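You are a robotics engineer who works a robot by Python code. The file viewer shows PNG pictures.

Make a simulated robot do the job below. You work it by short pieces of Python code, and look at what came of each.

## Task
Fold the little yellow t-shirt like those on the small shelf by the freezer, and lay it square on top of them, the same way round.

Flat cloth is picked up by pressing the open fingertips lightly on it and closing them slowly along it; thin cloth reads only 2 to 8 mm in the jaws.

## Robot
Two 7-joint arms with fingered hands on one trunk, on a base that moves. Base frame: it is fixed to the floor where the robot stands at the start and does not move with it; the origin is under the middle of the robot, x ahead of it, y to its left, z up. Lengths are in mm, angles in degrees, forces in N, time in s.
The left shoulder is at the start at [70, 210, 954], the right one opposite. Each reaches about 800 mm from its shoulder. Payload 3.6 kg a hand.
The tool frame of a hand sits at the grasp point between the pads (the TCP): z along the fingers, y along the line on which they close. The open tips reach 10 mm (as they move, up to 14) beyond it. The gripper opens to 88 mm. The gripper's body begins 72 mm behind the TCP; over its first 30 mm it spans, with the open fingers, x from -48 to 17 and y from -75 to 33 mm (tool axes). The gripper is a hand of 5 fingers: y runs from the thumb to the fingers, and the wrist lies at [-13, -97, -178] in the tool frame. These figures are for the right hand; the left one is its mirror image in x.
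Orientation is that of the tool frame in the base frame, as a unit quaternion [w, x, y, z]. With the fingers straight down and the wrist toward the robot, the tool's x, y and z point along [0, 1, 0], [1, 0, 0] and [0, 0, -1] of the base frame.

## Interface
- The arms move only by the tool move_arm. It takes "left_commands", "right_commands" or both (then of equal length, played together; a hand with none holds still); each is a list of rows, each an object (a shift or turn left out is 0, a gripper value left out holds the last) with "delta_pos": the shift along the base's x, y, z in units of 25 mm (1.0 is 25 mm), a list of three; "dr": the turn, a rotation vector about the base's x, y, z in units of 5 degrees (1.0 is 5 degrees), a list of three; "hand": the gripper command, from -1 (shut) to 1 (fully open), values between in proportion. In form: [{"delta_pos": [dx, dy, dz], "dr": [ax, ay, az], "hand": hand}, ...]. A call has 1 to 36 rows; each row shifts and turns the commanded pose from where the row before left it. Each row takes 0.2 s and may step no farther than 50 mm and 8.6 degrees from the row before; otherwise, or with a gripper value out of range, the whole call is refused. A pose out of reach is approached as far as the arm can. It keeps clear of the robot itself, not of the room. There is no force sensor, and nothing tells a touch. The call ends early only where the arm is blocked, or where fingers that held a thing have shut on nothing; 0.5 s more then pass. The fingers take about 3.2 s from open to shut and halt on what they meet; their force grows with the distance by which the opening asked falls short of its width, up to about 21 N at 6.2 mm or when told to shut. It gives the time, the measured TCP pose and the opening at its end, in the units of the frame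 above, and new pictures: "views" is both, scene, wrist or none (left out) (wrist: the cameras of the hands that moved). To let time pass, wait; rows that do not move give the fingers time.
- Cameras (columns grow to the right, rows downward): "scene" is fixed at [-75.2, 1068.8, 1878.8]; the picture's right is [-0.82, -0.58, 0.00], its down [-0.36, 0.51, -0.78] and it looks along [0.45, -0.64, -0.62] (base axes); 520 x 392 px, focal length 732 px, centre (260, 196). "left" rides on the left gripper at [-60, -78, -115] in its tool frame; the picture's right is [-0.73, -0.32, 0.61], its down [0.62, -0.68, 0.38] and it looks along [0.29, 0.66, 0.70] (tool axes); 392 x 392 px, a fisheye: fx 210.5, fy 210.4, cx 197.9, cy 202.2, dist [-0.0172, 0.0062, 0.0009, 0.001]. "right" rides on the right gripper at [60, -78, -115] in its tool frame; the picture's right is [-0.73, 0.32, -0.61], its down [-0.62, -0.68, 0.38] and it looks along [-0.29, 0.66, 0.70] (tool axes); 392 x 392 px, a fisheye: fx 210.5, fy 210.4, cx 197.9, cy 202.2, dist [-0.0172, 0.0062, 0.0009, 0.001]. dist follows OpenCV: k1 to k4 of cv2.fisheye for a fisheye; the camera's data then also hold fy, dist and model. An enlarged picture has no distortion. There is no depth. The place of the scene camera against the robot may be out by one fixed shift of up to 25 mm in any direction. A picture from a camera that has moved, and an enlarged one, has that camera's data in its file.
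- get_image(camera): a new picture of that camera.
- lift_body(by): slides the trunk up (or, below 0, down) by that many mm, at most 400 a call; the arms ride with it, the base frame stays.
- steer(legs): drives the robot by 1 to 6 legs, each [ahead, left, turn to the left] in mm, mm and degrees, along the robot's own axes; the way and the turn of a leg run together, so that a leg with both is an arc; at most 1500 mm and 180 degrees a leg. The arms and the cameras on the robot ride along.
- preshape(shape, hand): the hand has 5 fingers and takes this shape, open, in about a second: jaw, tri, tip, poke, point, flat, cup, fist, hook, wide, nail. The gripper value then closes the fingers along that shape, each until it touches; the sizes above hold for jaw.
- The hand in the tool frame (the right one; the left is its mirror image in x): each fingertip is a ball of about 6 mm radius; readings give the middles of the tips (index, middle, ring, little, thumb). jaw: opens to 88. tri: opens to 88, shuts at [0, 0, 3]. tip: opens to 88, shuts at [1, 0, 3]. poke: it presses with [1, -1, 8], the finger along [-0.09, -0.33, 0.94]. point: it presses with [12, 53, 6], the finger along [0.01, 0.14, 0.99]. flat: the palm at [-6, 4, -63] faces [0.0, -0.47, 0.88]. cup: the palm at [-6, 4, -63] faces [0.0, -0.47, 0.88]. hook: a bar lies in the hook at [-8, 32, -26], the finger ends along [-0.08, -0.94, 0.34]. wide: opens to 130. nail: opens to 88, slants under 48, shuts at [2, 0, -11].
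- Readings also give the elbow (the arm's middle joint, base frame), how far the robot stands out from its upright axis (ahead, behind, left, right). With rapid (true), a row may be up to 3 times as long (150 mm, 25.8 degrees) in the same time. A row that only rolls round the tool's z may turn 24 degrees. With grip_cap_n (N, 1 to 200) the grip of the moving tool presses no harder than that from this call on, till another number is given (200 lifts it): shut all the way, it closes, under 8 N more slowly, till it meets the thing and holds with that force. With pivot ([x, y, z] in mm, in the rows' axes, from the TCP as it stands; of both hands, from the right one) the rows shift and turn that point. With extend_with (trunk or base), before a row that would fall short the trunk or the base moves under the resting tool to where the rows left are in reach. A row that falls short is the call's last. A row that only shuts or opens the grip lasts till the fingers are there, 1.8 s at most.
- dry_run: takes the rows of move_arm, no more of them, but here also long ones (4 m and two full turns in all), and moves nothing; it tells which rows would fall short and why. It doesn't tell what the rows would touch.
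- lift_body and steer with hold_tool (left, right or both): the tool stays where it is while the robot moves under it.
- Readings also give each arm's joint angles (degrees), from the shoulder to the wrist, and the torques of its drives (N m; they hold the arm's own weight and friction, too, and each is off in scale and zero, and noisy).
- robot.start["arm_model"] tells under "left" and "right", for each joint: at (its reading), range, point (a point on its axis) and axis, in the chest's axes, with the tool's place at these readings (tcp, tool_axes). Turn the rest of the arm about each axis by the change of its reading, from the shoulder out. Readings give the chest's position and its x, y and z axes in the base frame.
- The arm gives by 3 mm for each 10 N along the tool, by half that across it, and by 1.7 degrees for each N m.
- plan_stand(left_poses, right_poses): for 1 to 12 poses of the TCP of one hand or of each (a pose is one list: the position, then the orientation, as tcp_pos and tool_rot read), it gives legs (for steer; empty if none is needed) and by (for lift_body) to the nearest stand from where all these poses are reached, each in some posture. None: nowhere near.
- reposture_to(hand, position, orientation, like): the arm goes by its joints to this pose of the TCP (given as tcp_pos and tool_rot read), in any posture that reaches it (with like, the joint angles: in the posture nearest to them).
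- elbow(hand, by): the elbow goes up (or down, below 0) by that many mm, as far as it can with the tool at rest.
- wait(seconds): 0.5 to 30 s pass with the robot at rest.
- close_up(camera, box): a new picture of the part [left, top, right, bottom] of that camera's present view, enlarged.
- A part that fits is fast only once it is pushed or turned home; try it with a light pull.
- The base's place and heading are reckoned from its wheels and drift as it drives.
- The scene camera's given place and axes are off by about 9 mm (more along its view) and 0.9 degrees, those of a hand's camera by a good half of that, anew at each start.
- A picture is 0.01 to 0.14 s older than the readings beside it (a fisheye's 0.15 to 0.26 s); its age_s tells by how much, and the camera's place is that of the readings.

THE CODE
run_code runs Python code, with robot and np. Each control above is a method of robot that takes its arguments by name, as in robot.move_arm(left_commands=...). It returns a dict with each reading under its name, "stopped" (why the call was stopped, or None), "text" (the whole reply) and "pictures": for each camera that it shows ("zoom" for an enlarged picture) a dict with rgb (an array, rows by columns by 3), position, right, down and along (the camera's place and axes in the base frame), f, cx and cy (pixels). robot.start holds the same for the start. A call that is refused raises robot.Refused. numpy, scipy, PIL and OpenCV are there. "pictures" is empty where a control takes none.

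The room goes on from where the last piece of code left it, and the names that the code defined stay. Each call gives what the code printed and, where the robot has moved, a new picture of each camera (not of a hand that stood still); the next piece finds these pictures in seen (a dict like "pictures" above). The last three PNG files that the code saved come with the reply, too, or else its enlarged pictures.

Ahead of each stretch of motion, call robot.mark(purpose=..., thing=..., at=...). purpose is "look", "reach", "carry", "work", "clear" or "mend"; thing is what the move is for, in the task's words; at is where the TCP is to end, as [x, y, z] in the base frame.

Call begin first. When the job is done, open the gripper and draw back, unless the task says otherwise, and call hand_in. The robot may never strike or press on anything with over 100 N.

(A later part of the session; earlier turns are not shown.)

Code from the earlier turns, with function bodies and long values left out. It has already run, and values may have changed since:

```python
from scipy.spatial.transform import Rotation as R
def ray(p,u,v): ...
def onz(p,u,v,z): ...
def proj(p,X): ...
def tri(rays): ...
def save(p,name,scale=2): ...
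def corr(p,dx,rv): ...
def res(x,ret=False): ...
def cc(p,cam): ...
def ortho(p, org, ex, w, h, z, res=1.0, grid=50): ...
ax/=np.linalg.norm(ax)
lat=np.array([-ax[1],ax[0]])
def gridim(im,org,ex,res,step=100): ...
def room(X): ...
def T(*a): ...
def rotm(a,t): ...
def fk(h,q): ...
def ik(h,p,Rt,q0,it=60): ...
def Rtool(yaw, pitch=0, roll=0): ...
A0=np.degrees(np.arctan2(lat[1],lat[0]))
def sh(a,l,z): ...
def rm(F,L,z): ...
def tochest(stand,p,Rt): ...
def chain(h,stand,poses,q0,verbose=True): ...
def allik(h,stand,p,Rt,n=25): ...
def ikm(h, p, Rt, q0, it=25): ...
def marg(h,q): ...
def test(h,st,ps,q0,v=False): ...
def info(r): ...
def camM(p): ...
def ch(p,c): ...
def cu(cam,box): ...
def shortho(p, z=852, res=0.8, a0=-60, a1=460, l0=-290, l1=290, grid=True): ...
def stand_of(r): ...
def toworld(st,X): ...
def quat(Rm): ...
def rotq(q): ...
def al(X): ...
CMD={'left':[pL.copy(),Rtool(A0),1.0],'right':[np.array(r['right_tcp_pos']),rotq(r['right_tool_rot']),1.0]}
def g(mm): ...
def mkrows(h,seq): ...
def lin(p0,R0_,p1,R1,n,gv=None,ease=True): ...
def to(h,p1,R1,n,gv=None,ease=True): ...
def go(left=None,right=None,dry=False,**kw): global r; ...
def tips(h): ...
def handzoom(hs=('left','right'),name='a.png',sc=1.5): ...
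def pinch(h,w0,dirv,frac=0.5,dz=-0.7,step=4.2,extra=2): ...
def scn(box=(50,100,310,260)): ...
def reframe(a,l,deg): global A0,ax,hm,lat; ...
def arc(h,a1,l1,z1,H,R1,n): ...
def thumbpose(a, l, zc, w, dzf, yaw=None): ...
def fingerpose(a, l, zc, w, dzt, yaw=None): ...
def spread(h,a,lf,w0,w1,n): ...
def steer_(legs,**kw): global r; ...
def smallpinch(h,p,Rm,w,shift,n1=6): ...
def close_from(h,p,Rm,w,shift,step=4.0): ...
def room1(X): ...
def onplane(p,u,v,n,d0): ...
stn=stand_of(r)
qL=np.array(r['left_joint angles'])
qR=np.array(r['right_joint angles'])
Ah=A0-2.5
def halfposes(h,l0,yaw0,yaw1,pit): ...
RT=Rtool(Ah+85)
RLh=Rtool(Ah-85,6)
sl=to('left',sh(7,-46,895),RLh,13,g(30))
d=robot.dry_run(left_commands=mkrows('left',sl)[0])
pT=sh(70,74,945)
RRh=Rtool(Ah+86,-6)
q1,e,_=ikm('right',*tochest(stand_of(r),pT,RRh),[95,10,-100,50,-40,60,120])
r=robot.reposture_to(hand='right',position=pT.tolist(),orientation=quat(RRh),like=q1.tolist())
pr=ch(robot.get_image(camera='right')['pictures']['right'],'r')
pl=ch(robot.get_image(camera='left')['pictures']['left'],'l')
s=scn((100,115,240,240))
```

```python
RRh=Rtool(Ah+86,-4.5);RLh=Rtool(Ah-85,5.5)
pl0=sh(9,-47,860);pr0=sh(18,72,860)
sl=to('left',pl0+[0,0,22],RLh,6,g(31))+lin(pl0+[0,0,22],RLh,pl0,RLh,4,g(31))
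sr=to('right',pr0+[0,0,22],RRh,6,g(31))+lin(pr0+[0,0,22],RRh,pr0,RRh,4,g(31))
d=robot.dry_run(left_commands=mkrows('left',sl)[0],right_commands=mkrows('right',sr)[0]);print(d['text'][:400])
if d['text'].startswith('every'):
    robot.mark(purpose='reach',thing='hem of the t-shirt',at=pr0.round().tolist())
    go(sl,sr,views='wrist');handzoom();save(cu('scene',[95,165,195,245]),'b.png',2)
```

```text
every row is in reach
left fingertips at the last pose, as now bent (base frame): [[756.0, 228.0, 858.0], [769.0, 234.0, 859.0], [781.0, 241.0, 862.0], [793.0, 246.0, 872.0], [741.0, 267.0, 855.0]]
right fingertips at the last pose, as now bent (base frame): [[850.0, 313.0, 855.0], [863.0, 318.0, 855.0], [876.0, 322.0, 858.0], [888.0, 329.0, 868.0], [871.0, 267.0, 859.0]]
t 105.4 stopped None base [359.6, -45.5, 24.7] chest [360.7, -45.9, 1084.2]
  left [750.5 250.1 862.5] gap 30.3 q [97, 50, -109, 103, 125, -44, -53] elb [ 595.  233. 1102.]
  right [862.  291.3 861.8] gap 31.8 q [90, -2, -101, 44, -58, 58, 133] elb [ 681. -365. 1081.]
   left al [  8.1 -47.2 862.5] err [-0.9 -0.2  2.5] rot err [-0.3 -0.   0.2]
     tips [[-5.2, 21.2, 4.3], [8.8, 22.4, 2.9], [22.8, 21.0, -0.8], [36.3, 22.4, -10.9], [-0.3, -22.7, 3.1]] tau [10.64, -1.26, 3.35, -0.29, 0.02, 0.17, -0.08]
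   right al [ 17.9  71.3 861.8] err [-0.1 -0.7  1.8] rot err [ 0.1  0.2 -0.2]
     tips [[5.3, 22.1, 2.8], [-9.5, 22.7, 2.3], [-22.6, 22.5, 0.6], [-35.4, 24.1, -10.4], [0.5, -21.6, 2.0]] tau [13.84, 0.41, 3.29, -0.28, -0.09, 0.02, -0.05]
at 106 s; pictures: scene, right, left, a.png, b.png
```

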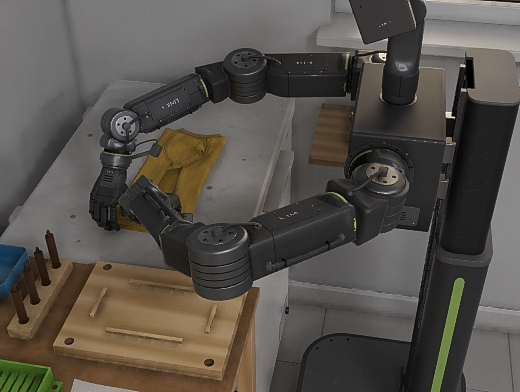

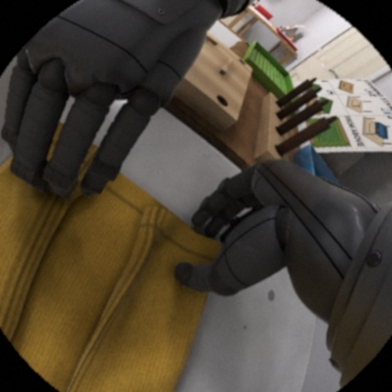

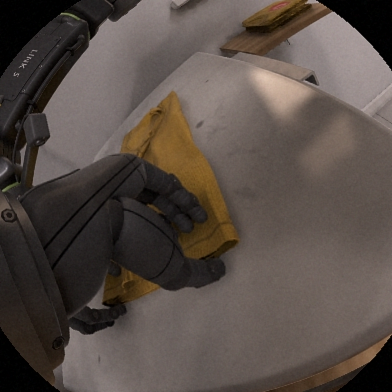

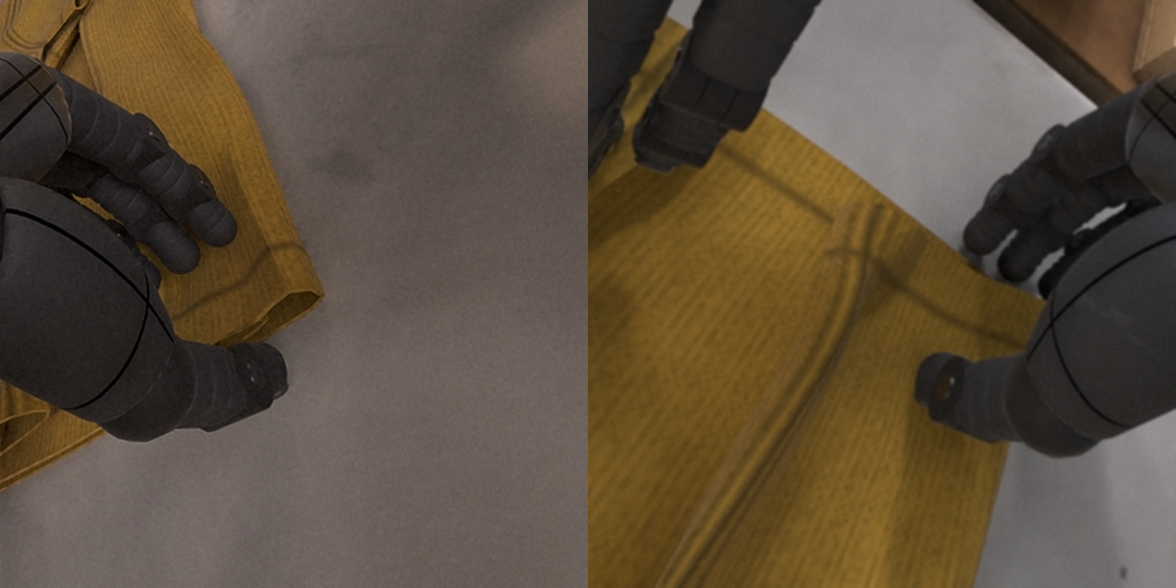

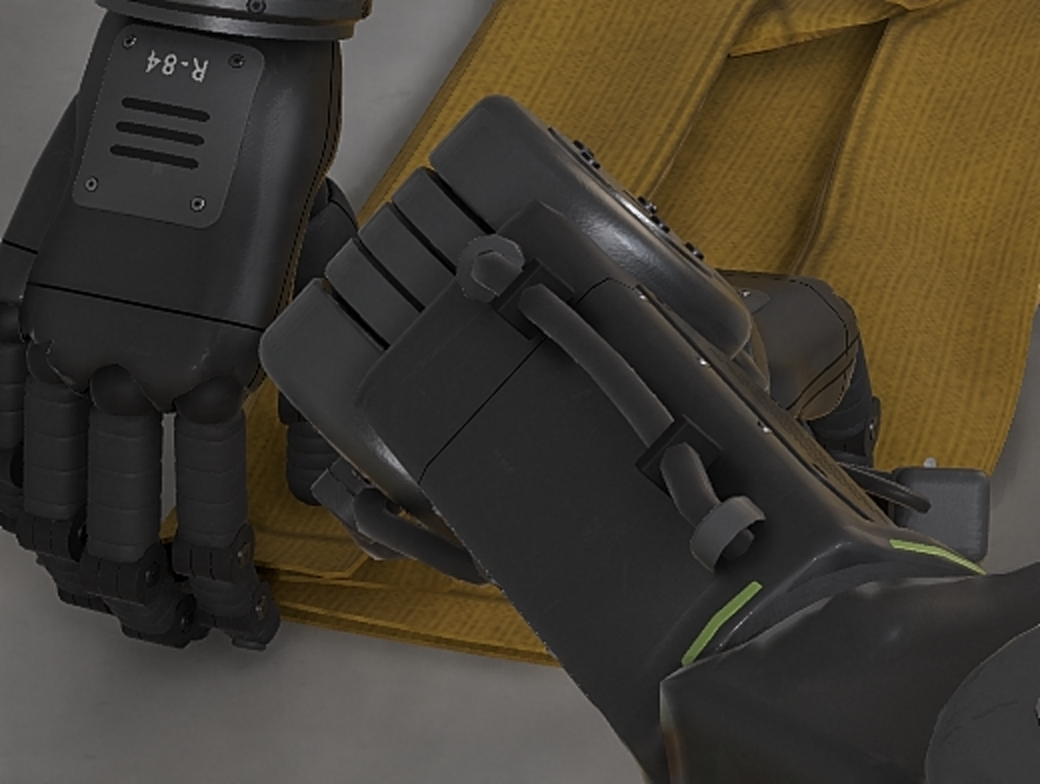

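```python
robot.mark(purpose='work',thing='pinch the hem of the t-shirt',at=sh(27,72,860).round().tolist())
sl=close_from('left',pl0+[0,0,0.7],RLh,31,9*ax)[1:];sr=close_from('right',pr0+[0,0,0.2],RRh,31,9*ax)[1:]
go(sl,sr,views='wrist',grip_cap_n=8);handzoom();save(cu('scene',[95,180,165,240]),'b.png',2)
save(cu('left',[50,250,150,350]),'c.png',2)
```

```text
t 108.3 stopped None base [359.6, -45.5, 24.7] chest [361.1, -45.6, 1084.1]
  left [754.4 242.5 861.1] gap 13.4 q [97, 49, -109, 103, 124, -43, -52] elb [ 599.  228. 1100.]
  right [866.4 283.3 861.4] gap 7.5 q [89, 0, -98, 46, -62, 59, 134] elb [ 683. -376. 1077.]
   left al [ 16.6 -46.9 861.1] err [-1.4  0.1  0.6] rot err [-0.5 -0.2  0.2]
     tips [[-5.4, 8.8, 2.1], [9.0, 12.1, 1.6], [22.8, 8.1, 0.5], [35.9, 9.6, -9.8], [-0.8, -6.1, 0.0]] tau [12.29, -1.07, 4.83, -0.29, 0.18, 0.04, 0.05]
   right al [ 27.   71.9 861.4] err [ 0.  -0.1  1.4] rot err [ 0.1  0.2 -0.2]
     tips [[4.2, 8.5, 3.2], [-8.7, 10.1, 2.8], [-23.0, 5.5, 1.4], [-36.0, 6.8, -9.7], [0.9, -3.5, 0.9]] tau [14.27, 0.14, 2.94, -0.62, -0.18, -0.03, -0.13]
at 109 s; pictures: scene, right, left, a.png, b.png, c.png
```

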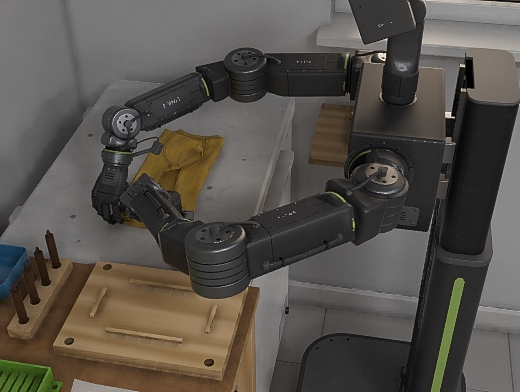

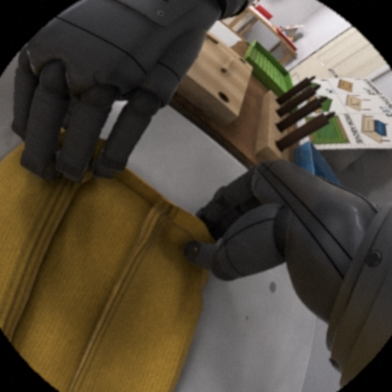

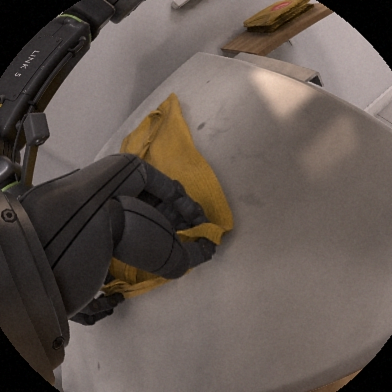

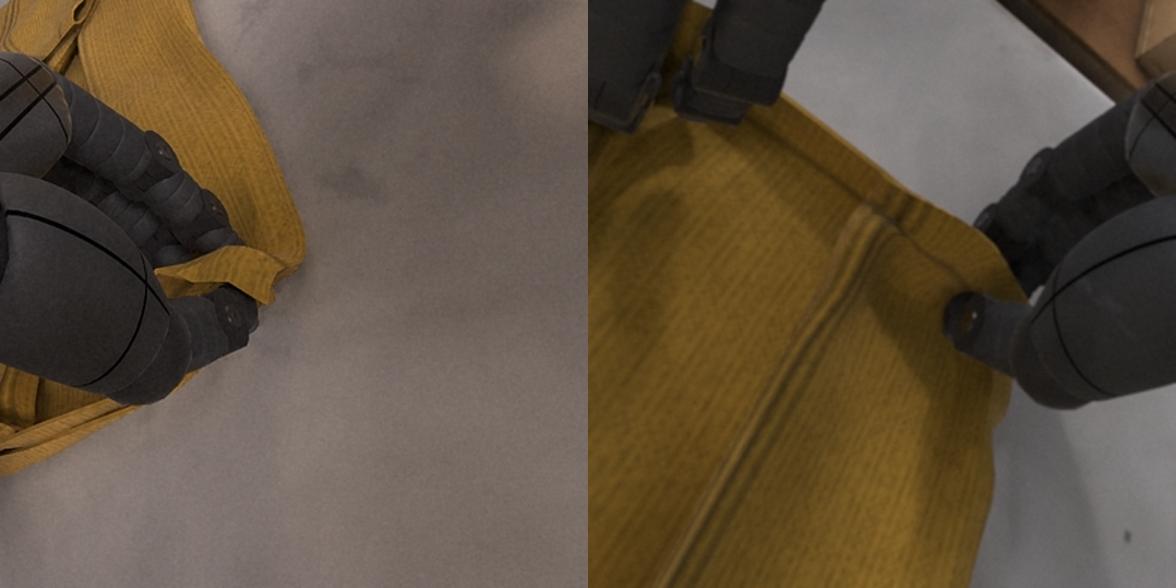

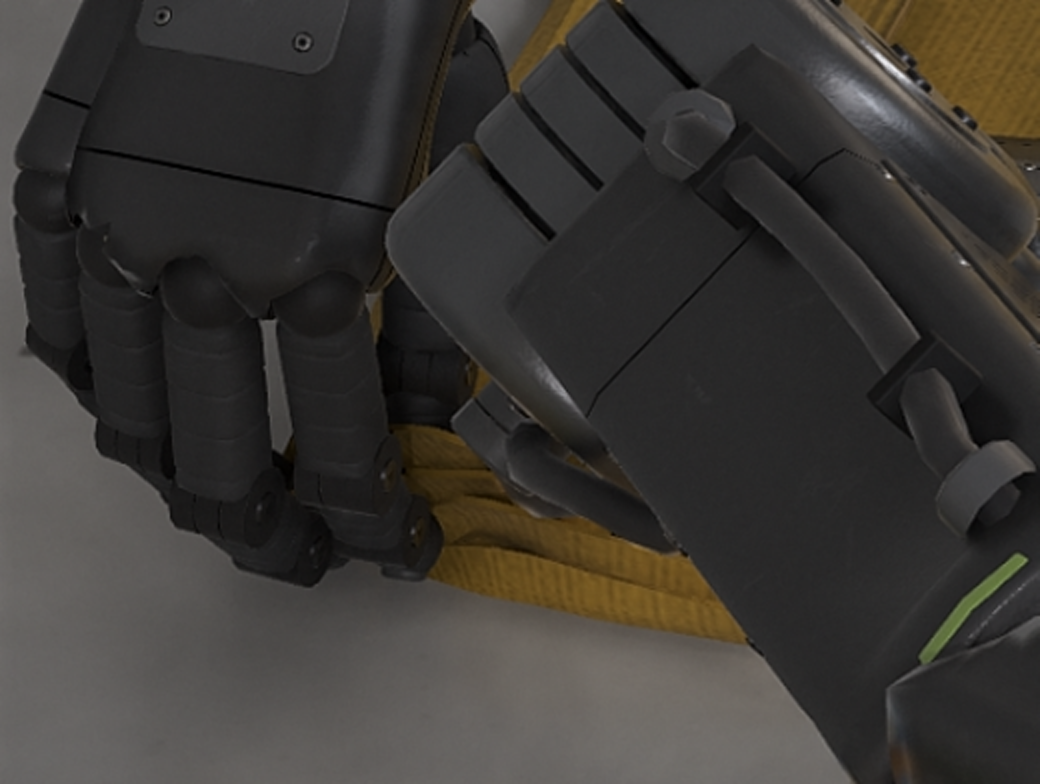

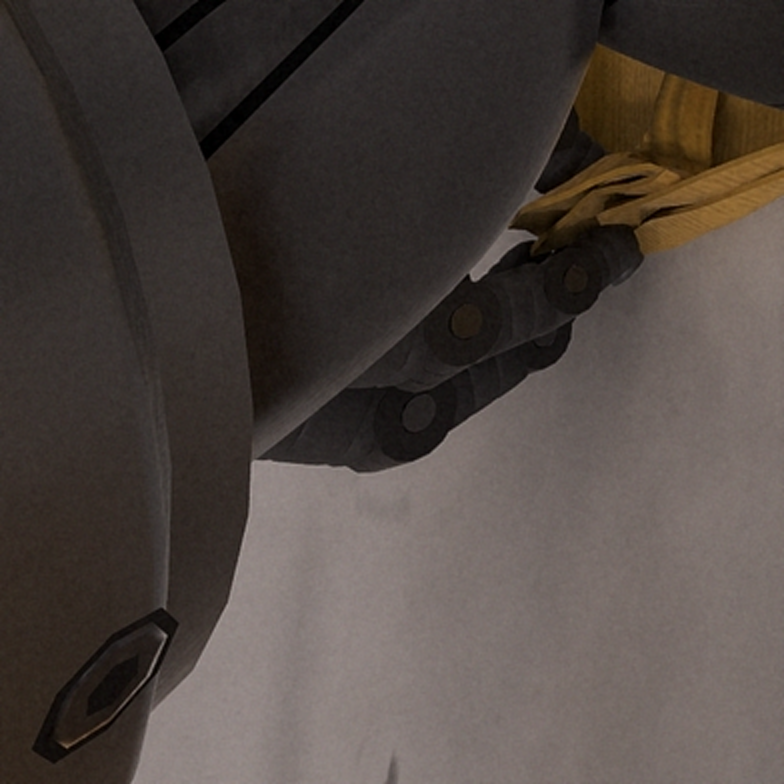

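```python
from scipy.interpolate import PchipInterpolator,CubicSpline
def resample(pts,n,ease=0.5):
    pts=np.array(pts,float);d=np.r_[0,np.cumsum(np.linalg.norm(np.diff(pts,axis=0),axis=1))]
    cs=PchipInterpolator(d,pts);u=np.arange(1,n+1)/n;u=(1-ease)*u+ease*(1-np.cos(np.pi*u))/2
    return cs(u*d[-1]),u
prof=[(0,0),(14,24),(60,76),(115,128),(160,150),(200,133),(250,84),(290,48),(318,28)]
pp,u=resample(prof,26)
def halfseq(h,a1,l1,R1):
    p0,R0_,_=CMD[h];a0,l0,z0=al(p0);rv=R.from_matrix(R1@R0_.T).as_rotvec();o=[]
    for (x,z) in pp:
        s=x/318;o.append((sh(a0+(a1-a0)*s,l0+(l1-l0)*s,z0+z),R.from_rotvec(rv*s).as_matrix()@R0_,None))
    return o
sl=halfseq('left',339,-59,Rtool(Ah-76,-14));sr=halfseq('right',344,60,Rtool(Ah+84,18))
d=robot.dry_run(left_commands=mkrows('left',sl)[0],right_commands=mkrows('right',sr)[0]);print(d['text'][:400])
if d['text'].startswith('every'):
    robot.mark(purpose='work',thing='fold the t-shirt in half',at=sr[-1][0].round().tolist())
    go(sl,sr,views='wrist');handzoom();save(cu('scene',[120,100,260,210]),'b.png',2);save(shortho(scn(),865,0.5,100,440,-130,140),'c.png',1)
```

```text
every row is in reach
left fingertips at the last pose, as now bent (base frame): [[881.0, -65.0, 884.0], [893.0, -58.0, 884.0], [903.0, -48.0, 886.0], [915.0, -43.0, 896.0], [876.0, -52.0, 889.0]]
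right fingertips at the last pose, as now bent (base frame): [[982.0, -1.0, 888.0], [996.0, 3.0, 888.0], [1011.0, 2.0, 889.0], [1024.0, 4.0, 899.0], [990.0, -13.0, 886.0]]
t 115.2 stopped None base [359.6, -45.5, 24.7] chest [363.1, -48.3, 1086.6]
  left [880.7 -55.9 888.5] gap 7.7 q [95, -15, -98, 58, 100, -62, -6] elb [ 663.  -94. 1107.]
  right [990.4  -9.2 887.9] gap 7.1 q [80, 48, -82, 64, -43, 69, 101] elb [ 596. -616. 1050.]
   left al [340.5 -58.6 888.5] err [ 1.5  0.4 -0. ] rot err [ 0.1 -0.3 -0.2]
     tips [[-4.6, 7.3, 2.6], [9.6, 9.1, 1.8], [22.6, 4.5, 0.7], [36.2, 6.4, -9.7], [0.0, -4.7, 0.6]] tau [15.15, 1.03, 4.75, -0.96, 0.12, 0.34, 0.01]
   right al [344.5  60.5 887.9] err [ 0.5  0.5 -0.1] rot err [-0.3  0.   0. ]
     tips [[4.2, 8.5, 3.2], [-9.6, 9.0, 3.6], [-23.1, 3.7, 0.9], [-35.9, 6.7, -9.8], [0.9, -3.5, 0.9]] tau [13.92, 0.8, 5.1, 0.27, 0.4, -0.18, -0.04]
at 117 s; pictures: scene, right, left, a.png, b.png, c.png
```

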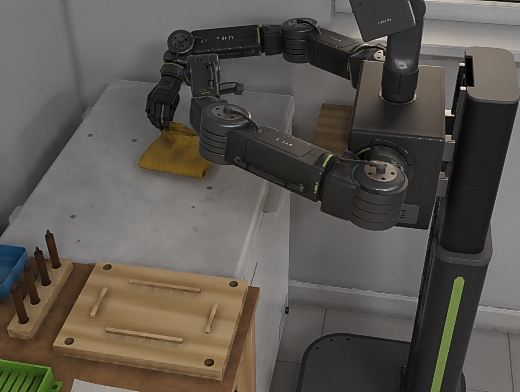

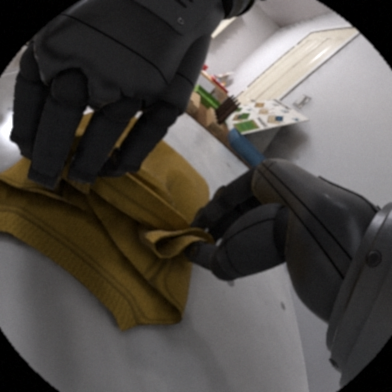

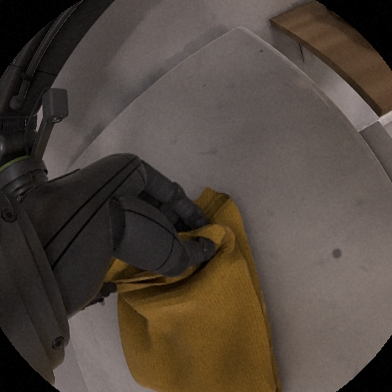

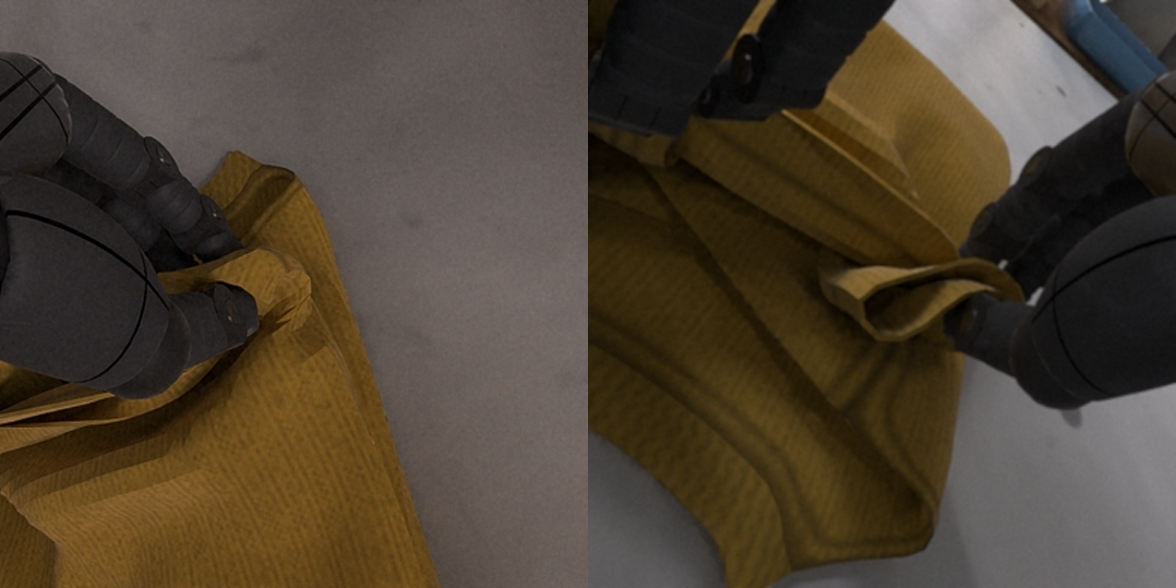

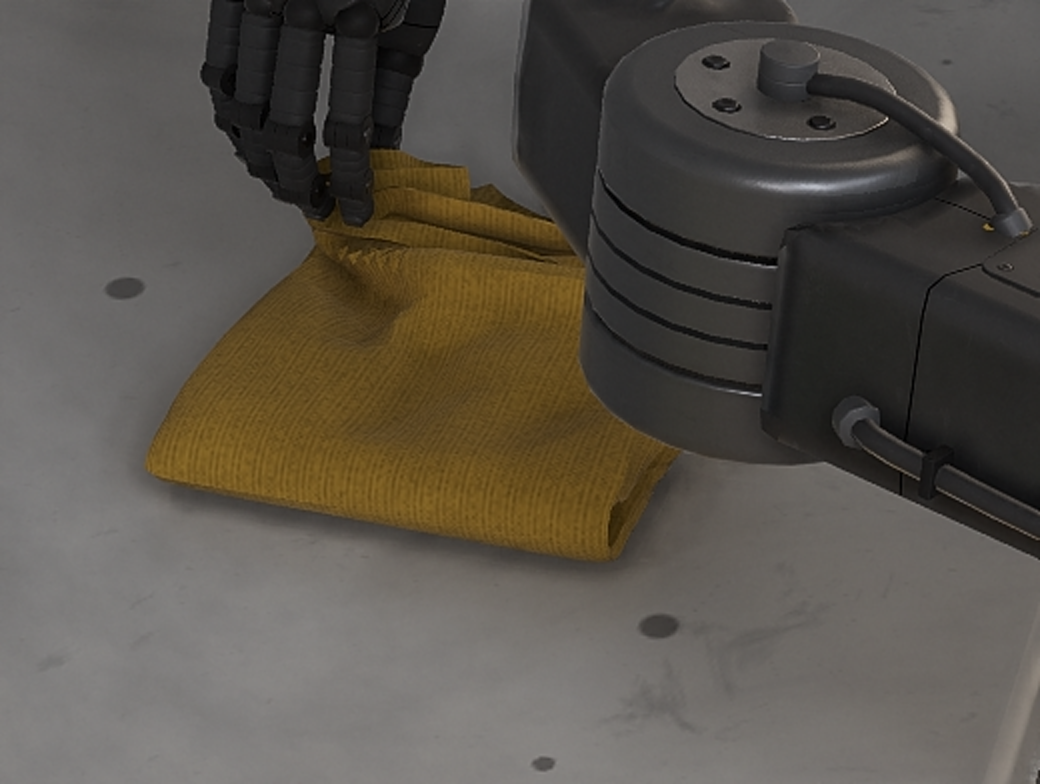

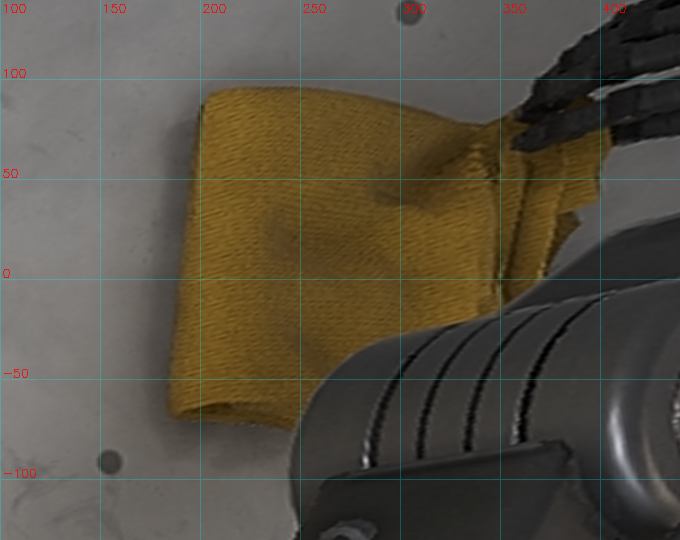

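```python
pr=ch(r['pictures']['right'],'r');pl=ch(r['pictures']['left'],'l')
save(np.hstack([shortho(pl,857,0.45,160,430,-130,140),shortho(pr,857,0.45,160,430,-130,140)]),'c.png',1)
save(cu('right',[0,130,230,360]),'a.png',2.2)
```

```text
at 117 s; pictures: c.png, a.png
```

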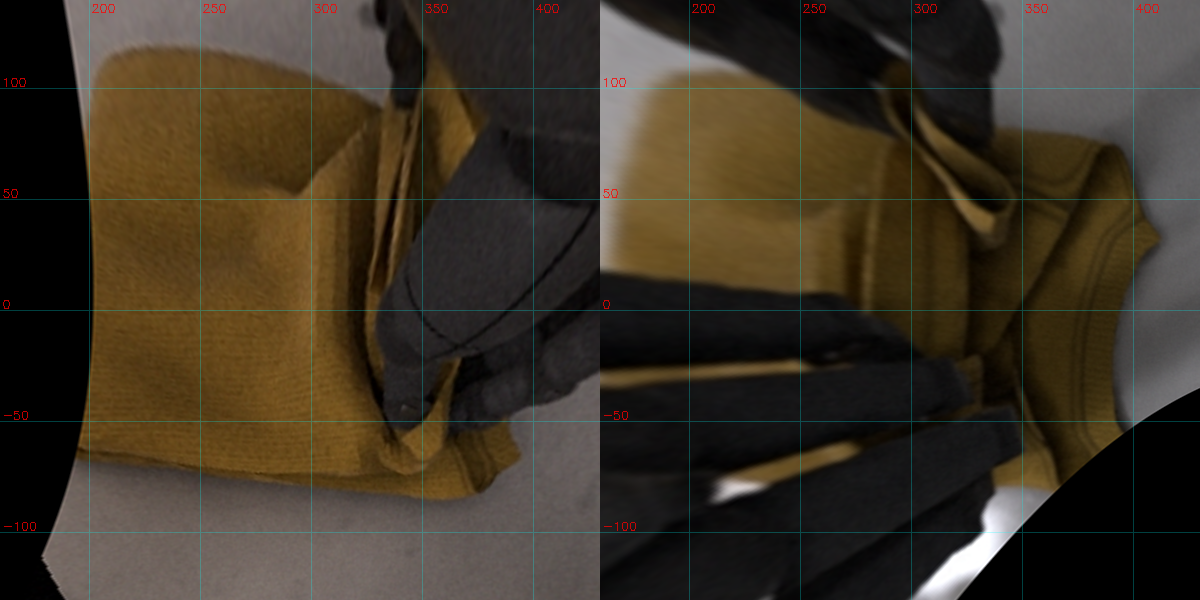

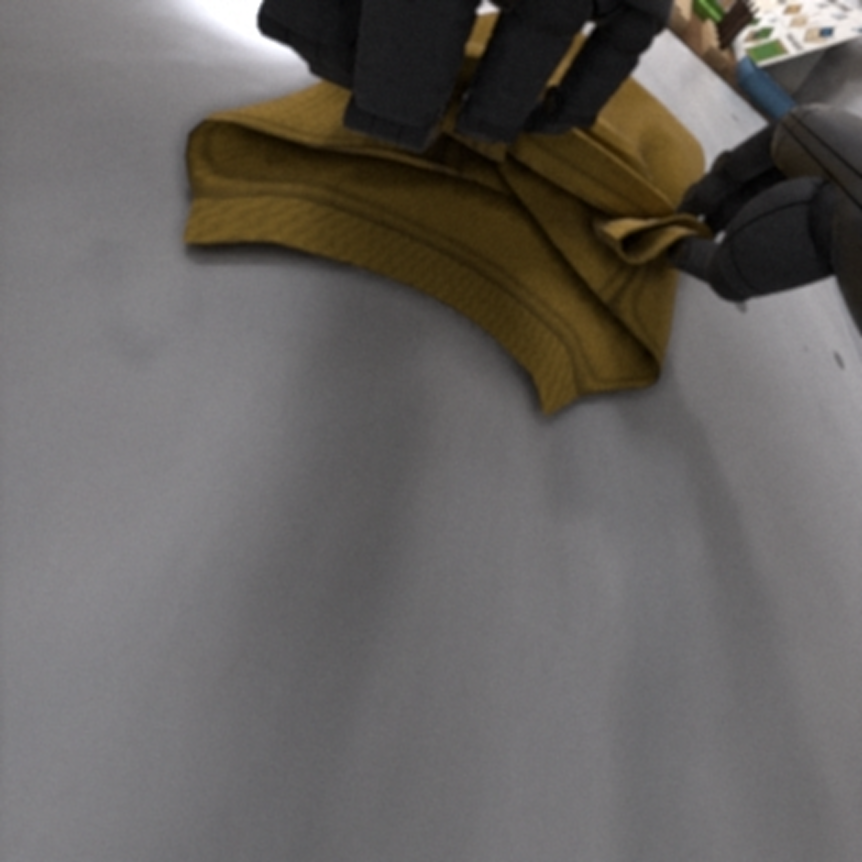

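```python
RLe=Rtool(Ah-73,-14);RRe=Rtool(Ah+84,20)
sl=to('left',sh(352,-60,886),RLe,3,None,ease=False);sr=to('right',sh(359,60,886),RRe,3,None,ease=False)
sl+=[sl[-1]];sr+=[sr[-1]]
sl+=lin(sl[-1][0],RLe,sh(364,-60,887),Rtool(Ah-70,-8),6,g(28),ease=False);sr+=lin(sr[-1][0],RRe,sh(372,60,887),Rtool(Ah+84,14),6,g(28),ease=False)
d=robot.dry_run(left_commands=mkrows('left',sl)[0],right_commands=mkrows('right',sr)[0]);print(d['text'][:400])
if d['text'].startswith('every'):
    robot.mark(purpose='work',thing='lay the hem on the shoulders',at=sr[-1][0].round().tolist())
    go(sl,sr,views='wrist');handzoom();save(cu('scene',[120,100,260,210]),'b.png',2);save(cu('right',[0,130,230,360]),'c.png',2.2)
```

```text
every row is in reach
left fingertips at the last pose, as now bent (base frame): [[891.0, -87.0, 883.0], [902.0, -79.0, 884.0], [909.0, -66.0, 886.0], [921.0, -59.0, 896.0], [886.0, -74.0, 887.0]]
right fingertips at the last pose, as now bent (base frame): [[994.0, -27.0, 886.0], [1008.0, -23.0, 886.0], [1022.0, -24.0, 887.0], [1035.0, -21.0, 898.0], [1002.0, -38.0, 885.0]]
t 119.4 stopped None base [359.6, -45.5, 24.7] chest [363.1, -48.4, 1085.9]
  left [889.8 -78.7 887.1] gap 26.4 q [92, -16, -95, 60, 93, -57, 4] elb [ 664.  -95. 1096.]
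  right [1001.8  -34.1  887.4] gap 27.7 q [81, 49, -83, 62, -45, 73, 101] elb [ 595. -618. 1055.]
   left al [365.  -60.  887.1] err [ 1.  -0.   0.1] rot err [ 0.   0.2 -0.2]
     tips [[-4.6, 20.0, 2.9], [10.5, 19.6, 4.0], [23.1, 20.1, 0.5], [36.0, 22.8, -10.3], [0.5, -21.6, 2.8]] tau [13.97, 0.04, 4.91, -0.74, 0.01, 0.49, 0.0]
   right al [371.9  60.3 887.4] err [-0.1  0.3  0.4] rot err [-0.1  0.   0.1]
     tips [[4.9, 20.1, 3.2], [-9.6, 20.2, 3.1], [-22.4, 19.8, 0.4], [-36.0, 21.6, -10.0], [0.0, -19.5, 1.5]] tau [13.96, 1.42, 4.65, 0.85, 0.41, -0.11, -0.08]
at 121 s; pictures: scene, right, left, a.png, b.png, c.png
```

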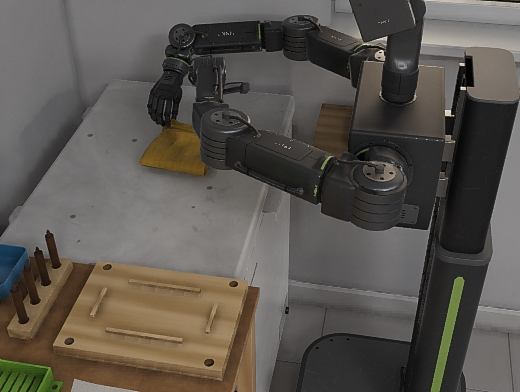

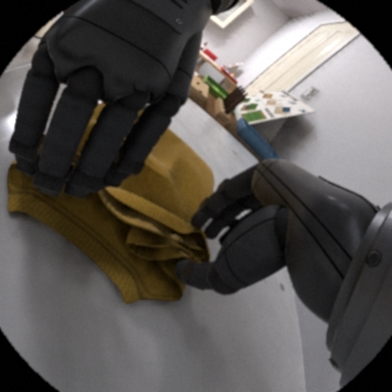

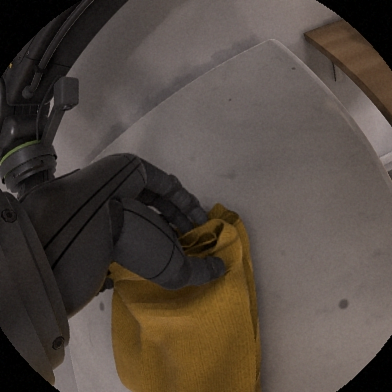

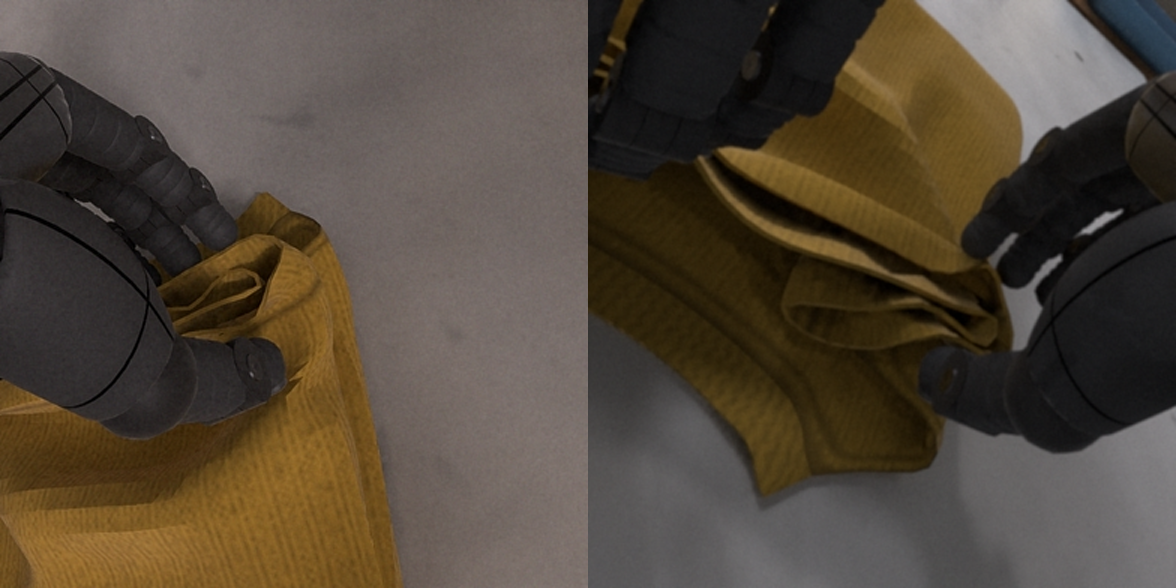

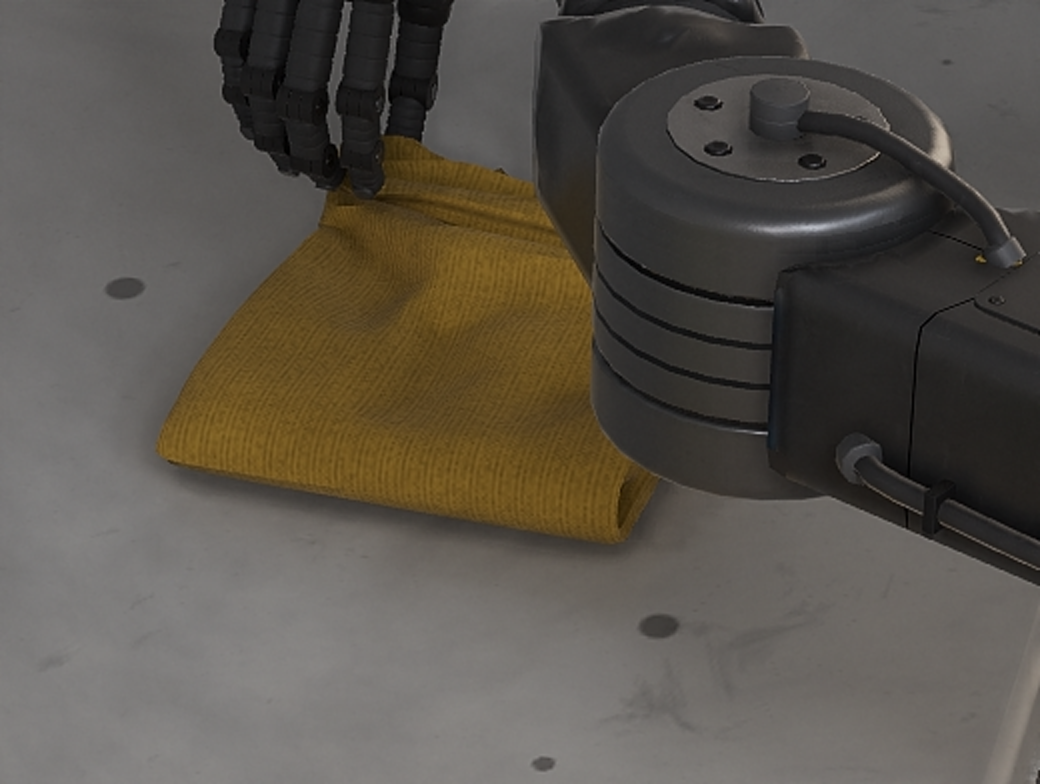

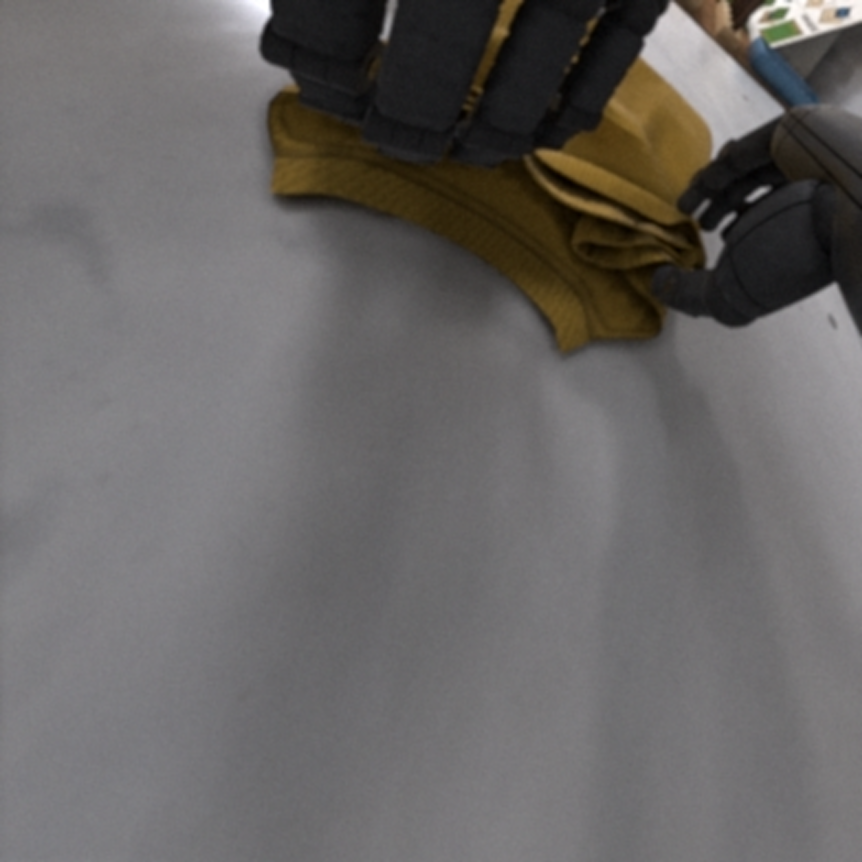

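```python
robot.mark(purpose='reach',thing='fold of the folded t-shirt',at=sh(222,57,915).round().tolist())
RLh=Rtool(Ah-85,6);RRh=Rtool(Ah+84,-6)
def via(h,pts,R1,n,gv,ease=0.5):
    p0,R0_,_=CMD[h];pp,u=resample([p0]+list(pts),n,ease);rv=R.from_matrix(R1@R0_.T).as_rotvec()
    return [(p,R.from_rotvec(rv*s).as_matrix()@R0_,gv) for p,s in zip(pp,u)]
sl=via('left',[sh(363,-60,920),sh(325,-56,938),sh(212,-41,912)],RLh,12,g(48));sr=via('right',[sh(371,60,920),sh(335,60,938),sh(221,58,912)],RRh,12,g(48))
d=robot.dry_run(left_commands=mkrows('left',sl)[0],right_commands=mkrows('right',sr)[0]);print(d['text'][:400])
if d['text'].startswith('every'):
    go(sl,sr,views='wrist')
    pr=ch(r['pictures']['right'],'r');pl=ch(r['pictures']['left'],'l')
    save(np.hstack([shortho(pl,864,0.45,160,430,-130,140),shortho(pr,864,0.45,160,430,-130,140)]),'c.png',1)
    save(cu('scene',[120,100,260,210]),'b.png',2)
```

```text
every row is in reach
left fingertips at the last pose, as now bent (base frame): [[847.0, 47.0, 911.0], [860.0, 54.0, 911.0], [872.0, 60.0, 914.0], [884.0, 66.0, 925.0], [833.0, 86.0, 907.0]]
right fingertips at the last pose, as now bent (base frame): [[926.0, 119.0, 907.0], [939.0, 123.0, 907.0], [952.0, 127.0, 910.0], [964.0, 134.0, 920.0], [942.0, 82.0, 912.0]]
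t 123.5 stopped None base [359.6, -45.5, 24.7] chest [362.7, -47.0, 1083.1]
  left [842.7  67.8 912.1] gap 47.3 q [85, 20, -84, 91, 99, -53, -20] elb [ 675.   91. 1062.]
  right [935.8 102.2 912.2] gap 46.9 q [95, 32, -95, 73, -63, 66, 134] elb [ 649. -543. 1105.]
   left al [212.3 -40.8 912.1] err [0.3 0.2 0.1] rot err [-0.  -0.1 -0.1]
     tips [[-5.8, 30.3, 4.1], [9.5, 28.6, 3.9], [22.5, 30.5, -0.6], [35.6, 32.8, -9.8], [-0.3, -30.7, 2.9]] tau [14.72, 0.36, 6.06, 0.27, 0.21, 0.45, 0.02]
   right al [220.5  58.2 912.2] err [-0.5  0.2  0.2] rot err [0.1 0.2 0.1]
     tips [[5.1, 29.1, 3.3], [-10.5, 29.9, 3.1], [-23.4, 30.3, 1.6], [-36.3, 32.1, -10.4], [-0.3, -30.8, 2.5]] tau [14.62, -0.61, 5.27, 0.1, 0.2, -0.29, -0.06]
at 124 s; pictures: scene, right, left, c.png, b.png
```

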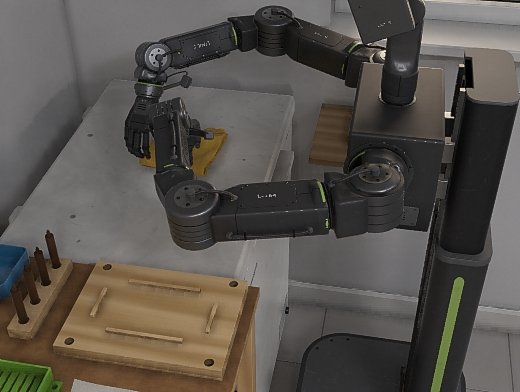

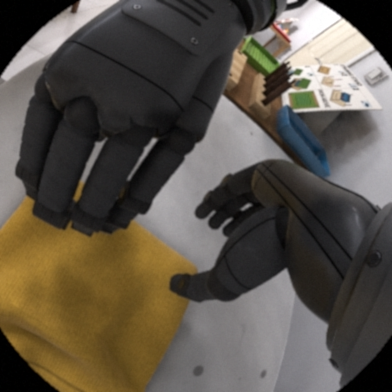

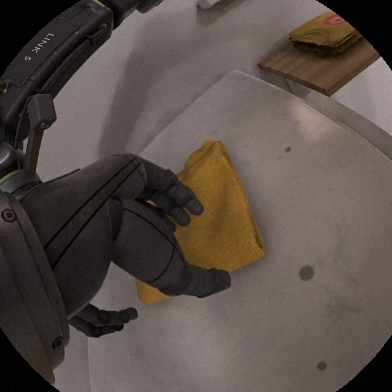

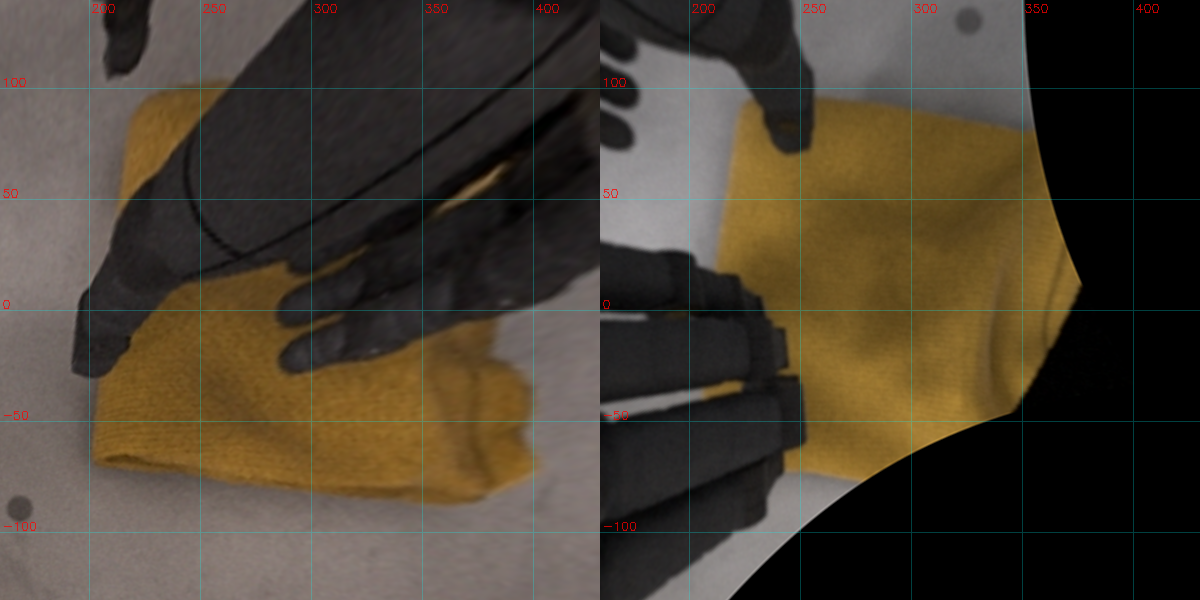

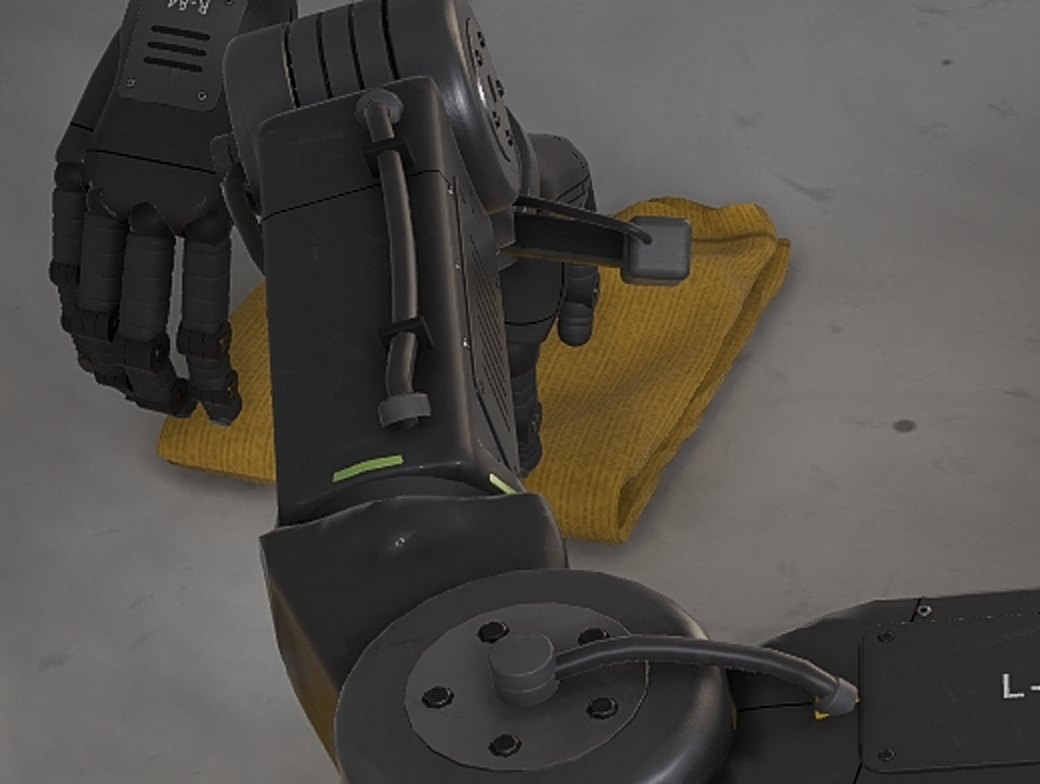

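```python
reframe(212,12.5,-6.5);print(A0)
RL1=Rtool(A0-84,10);RR1=Rtool(A0+87,-10);RL2=Rtool(A0-84,13);RR2=Rtool(A0+87,-13)
pl0=sh(13,-52,862.6);pr0=sh(14,46,862.6)
sl=to('left',pl0+[0,0,25],RL1,4,g(35))+lin(pl0+[0,0,25],RL1,pl0,RL1,4,g(35))
sr=to('right',pr0+[0,0,25],RR1,4,g(35))+lin(pr0+[0,0,25],RR1,pr0,RR1,4,g(35))
d=robot.dry_run(left_commands=mkrows('left',sl)[0],right_commands=mkrows('right',sr)[0]);print(d['text'][:400])
if d['text'].startswith('every'):
    robot.mark(purpose='reach',thing='fold of the folded t-shirt',at=pr0.round().tolist())
    go(sl,sr,views='wrist');handzoom();save(cu('scene',[130,130,220,200]),'b.png',2)
```

```text
18.522369806045273
every row is in reach
left fingertips at the last pose, as now bent (base frame): [[854.0, 32.0, 864.0], [867.0, 39.0, 865.0], [879.0, 44.0, 868.0], [891.0, 49.0, 878.0], [833.0, 89.0, 854.0]]
right fingertips at the last pose, as now bent (base frame): [[927.0, 118.0, 855.0], [941.0, 123.0, 855.0], [953.0, 126.0, 857.0], [965.0, 134.0, 867.0], [947.0, 62.0, 866.0]]
t 125.5 stopped None base [359.6, -45.5, 24.7] chest [362.2, -46.9, 1084.7]
  left [845.5  61.5 864.8] gap 34.2 q [78, 19, -85, 88, 100, -48, -30] elb [ 670.   90. 1026.]
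  right [938.9  93.1 864.5] gap 35.2 q [92, 31, -98, 72, -67, 63, 134] elb [ 652. -540. 1090.]
   left al [ 13.2 -52.2 864.8] err [ 0.2 -0.2  2.2] rot err [-0.2 -0.2  0.1]
     tips [[-5.9, 22.2, 3.7], [10.0, 22.4, 3.3], [22.9, 23.1, 0.9], [36.1, 26.1, -10.1], [0.0, -24.2, 3.1]] tau [13.56, 0.05, 4.66, 0.62, 0.08, 0.26, -0.01]
   right al [ 12.9  46.4 864.5] err [-1.1  0.4  1.9] rot err [ 0.   0.1 -0.2]
     tips [[5.5, 23.8, 2.6], [-8.8, 24.0, 2.8], [-22.6, 23.9, 1.3], [-35.6, 25.2, -9.8], [-0.2, -24.7, 1.8]] tau [13.78, -0.75, 4.49, -0.55, -0.01, -0.21, -0.15]
at 126 s; pictures: scene, right, left, a.png, b.png
```

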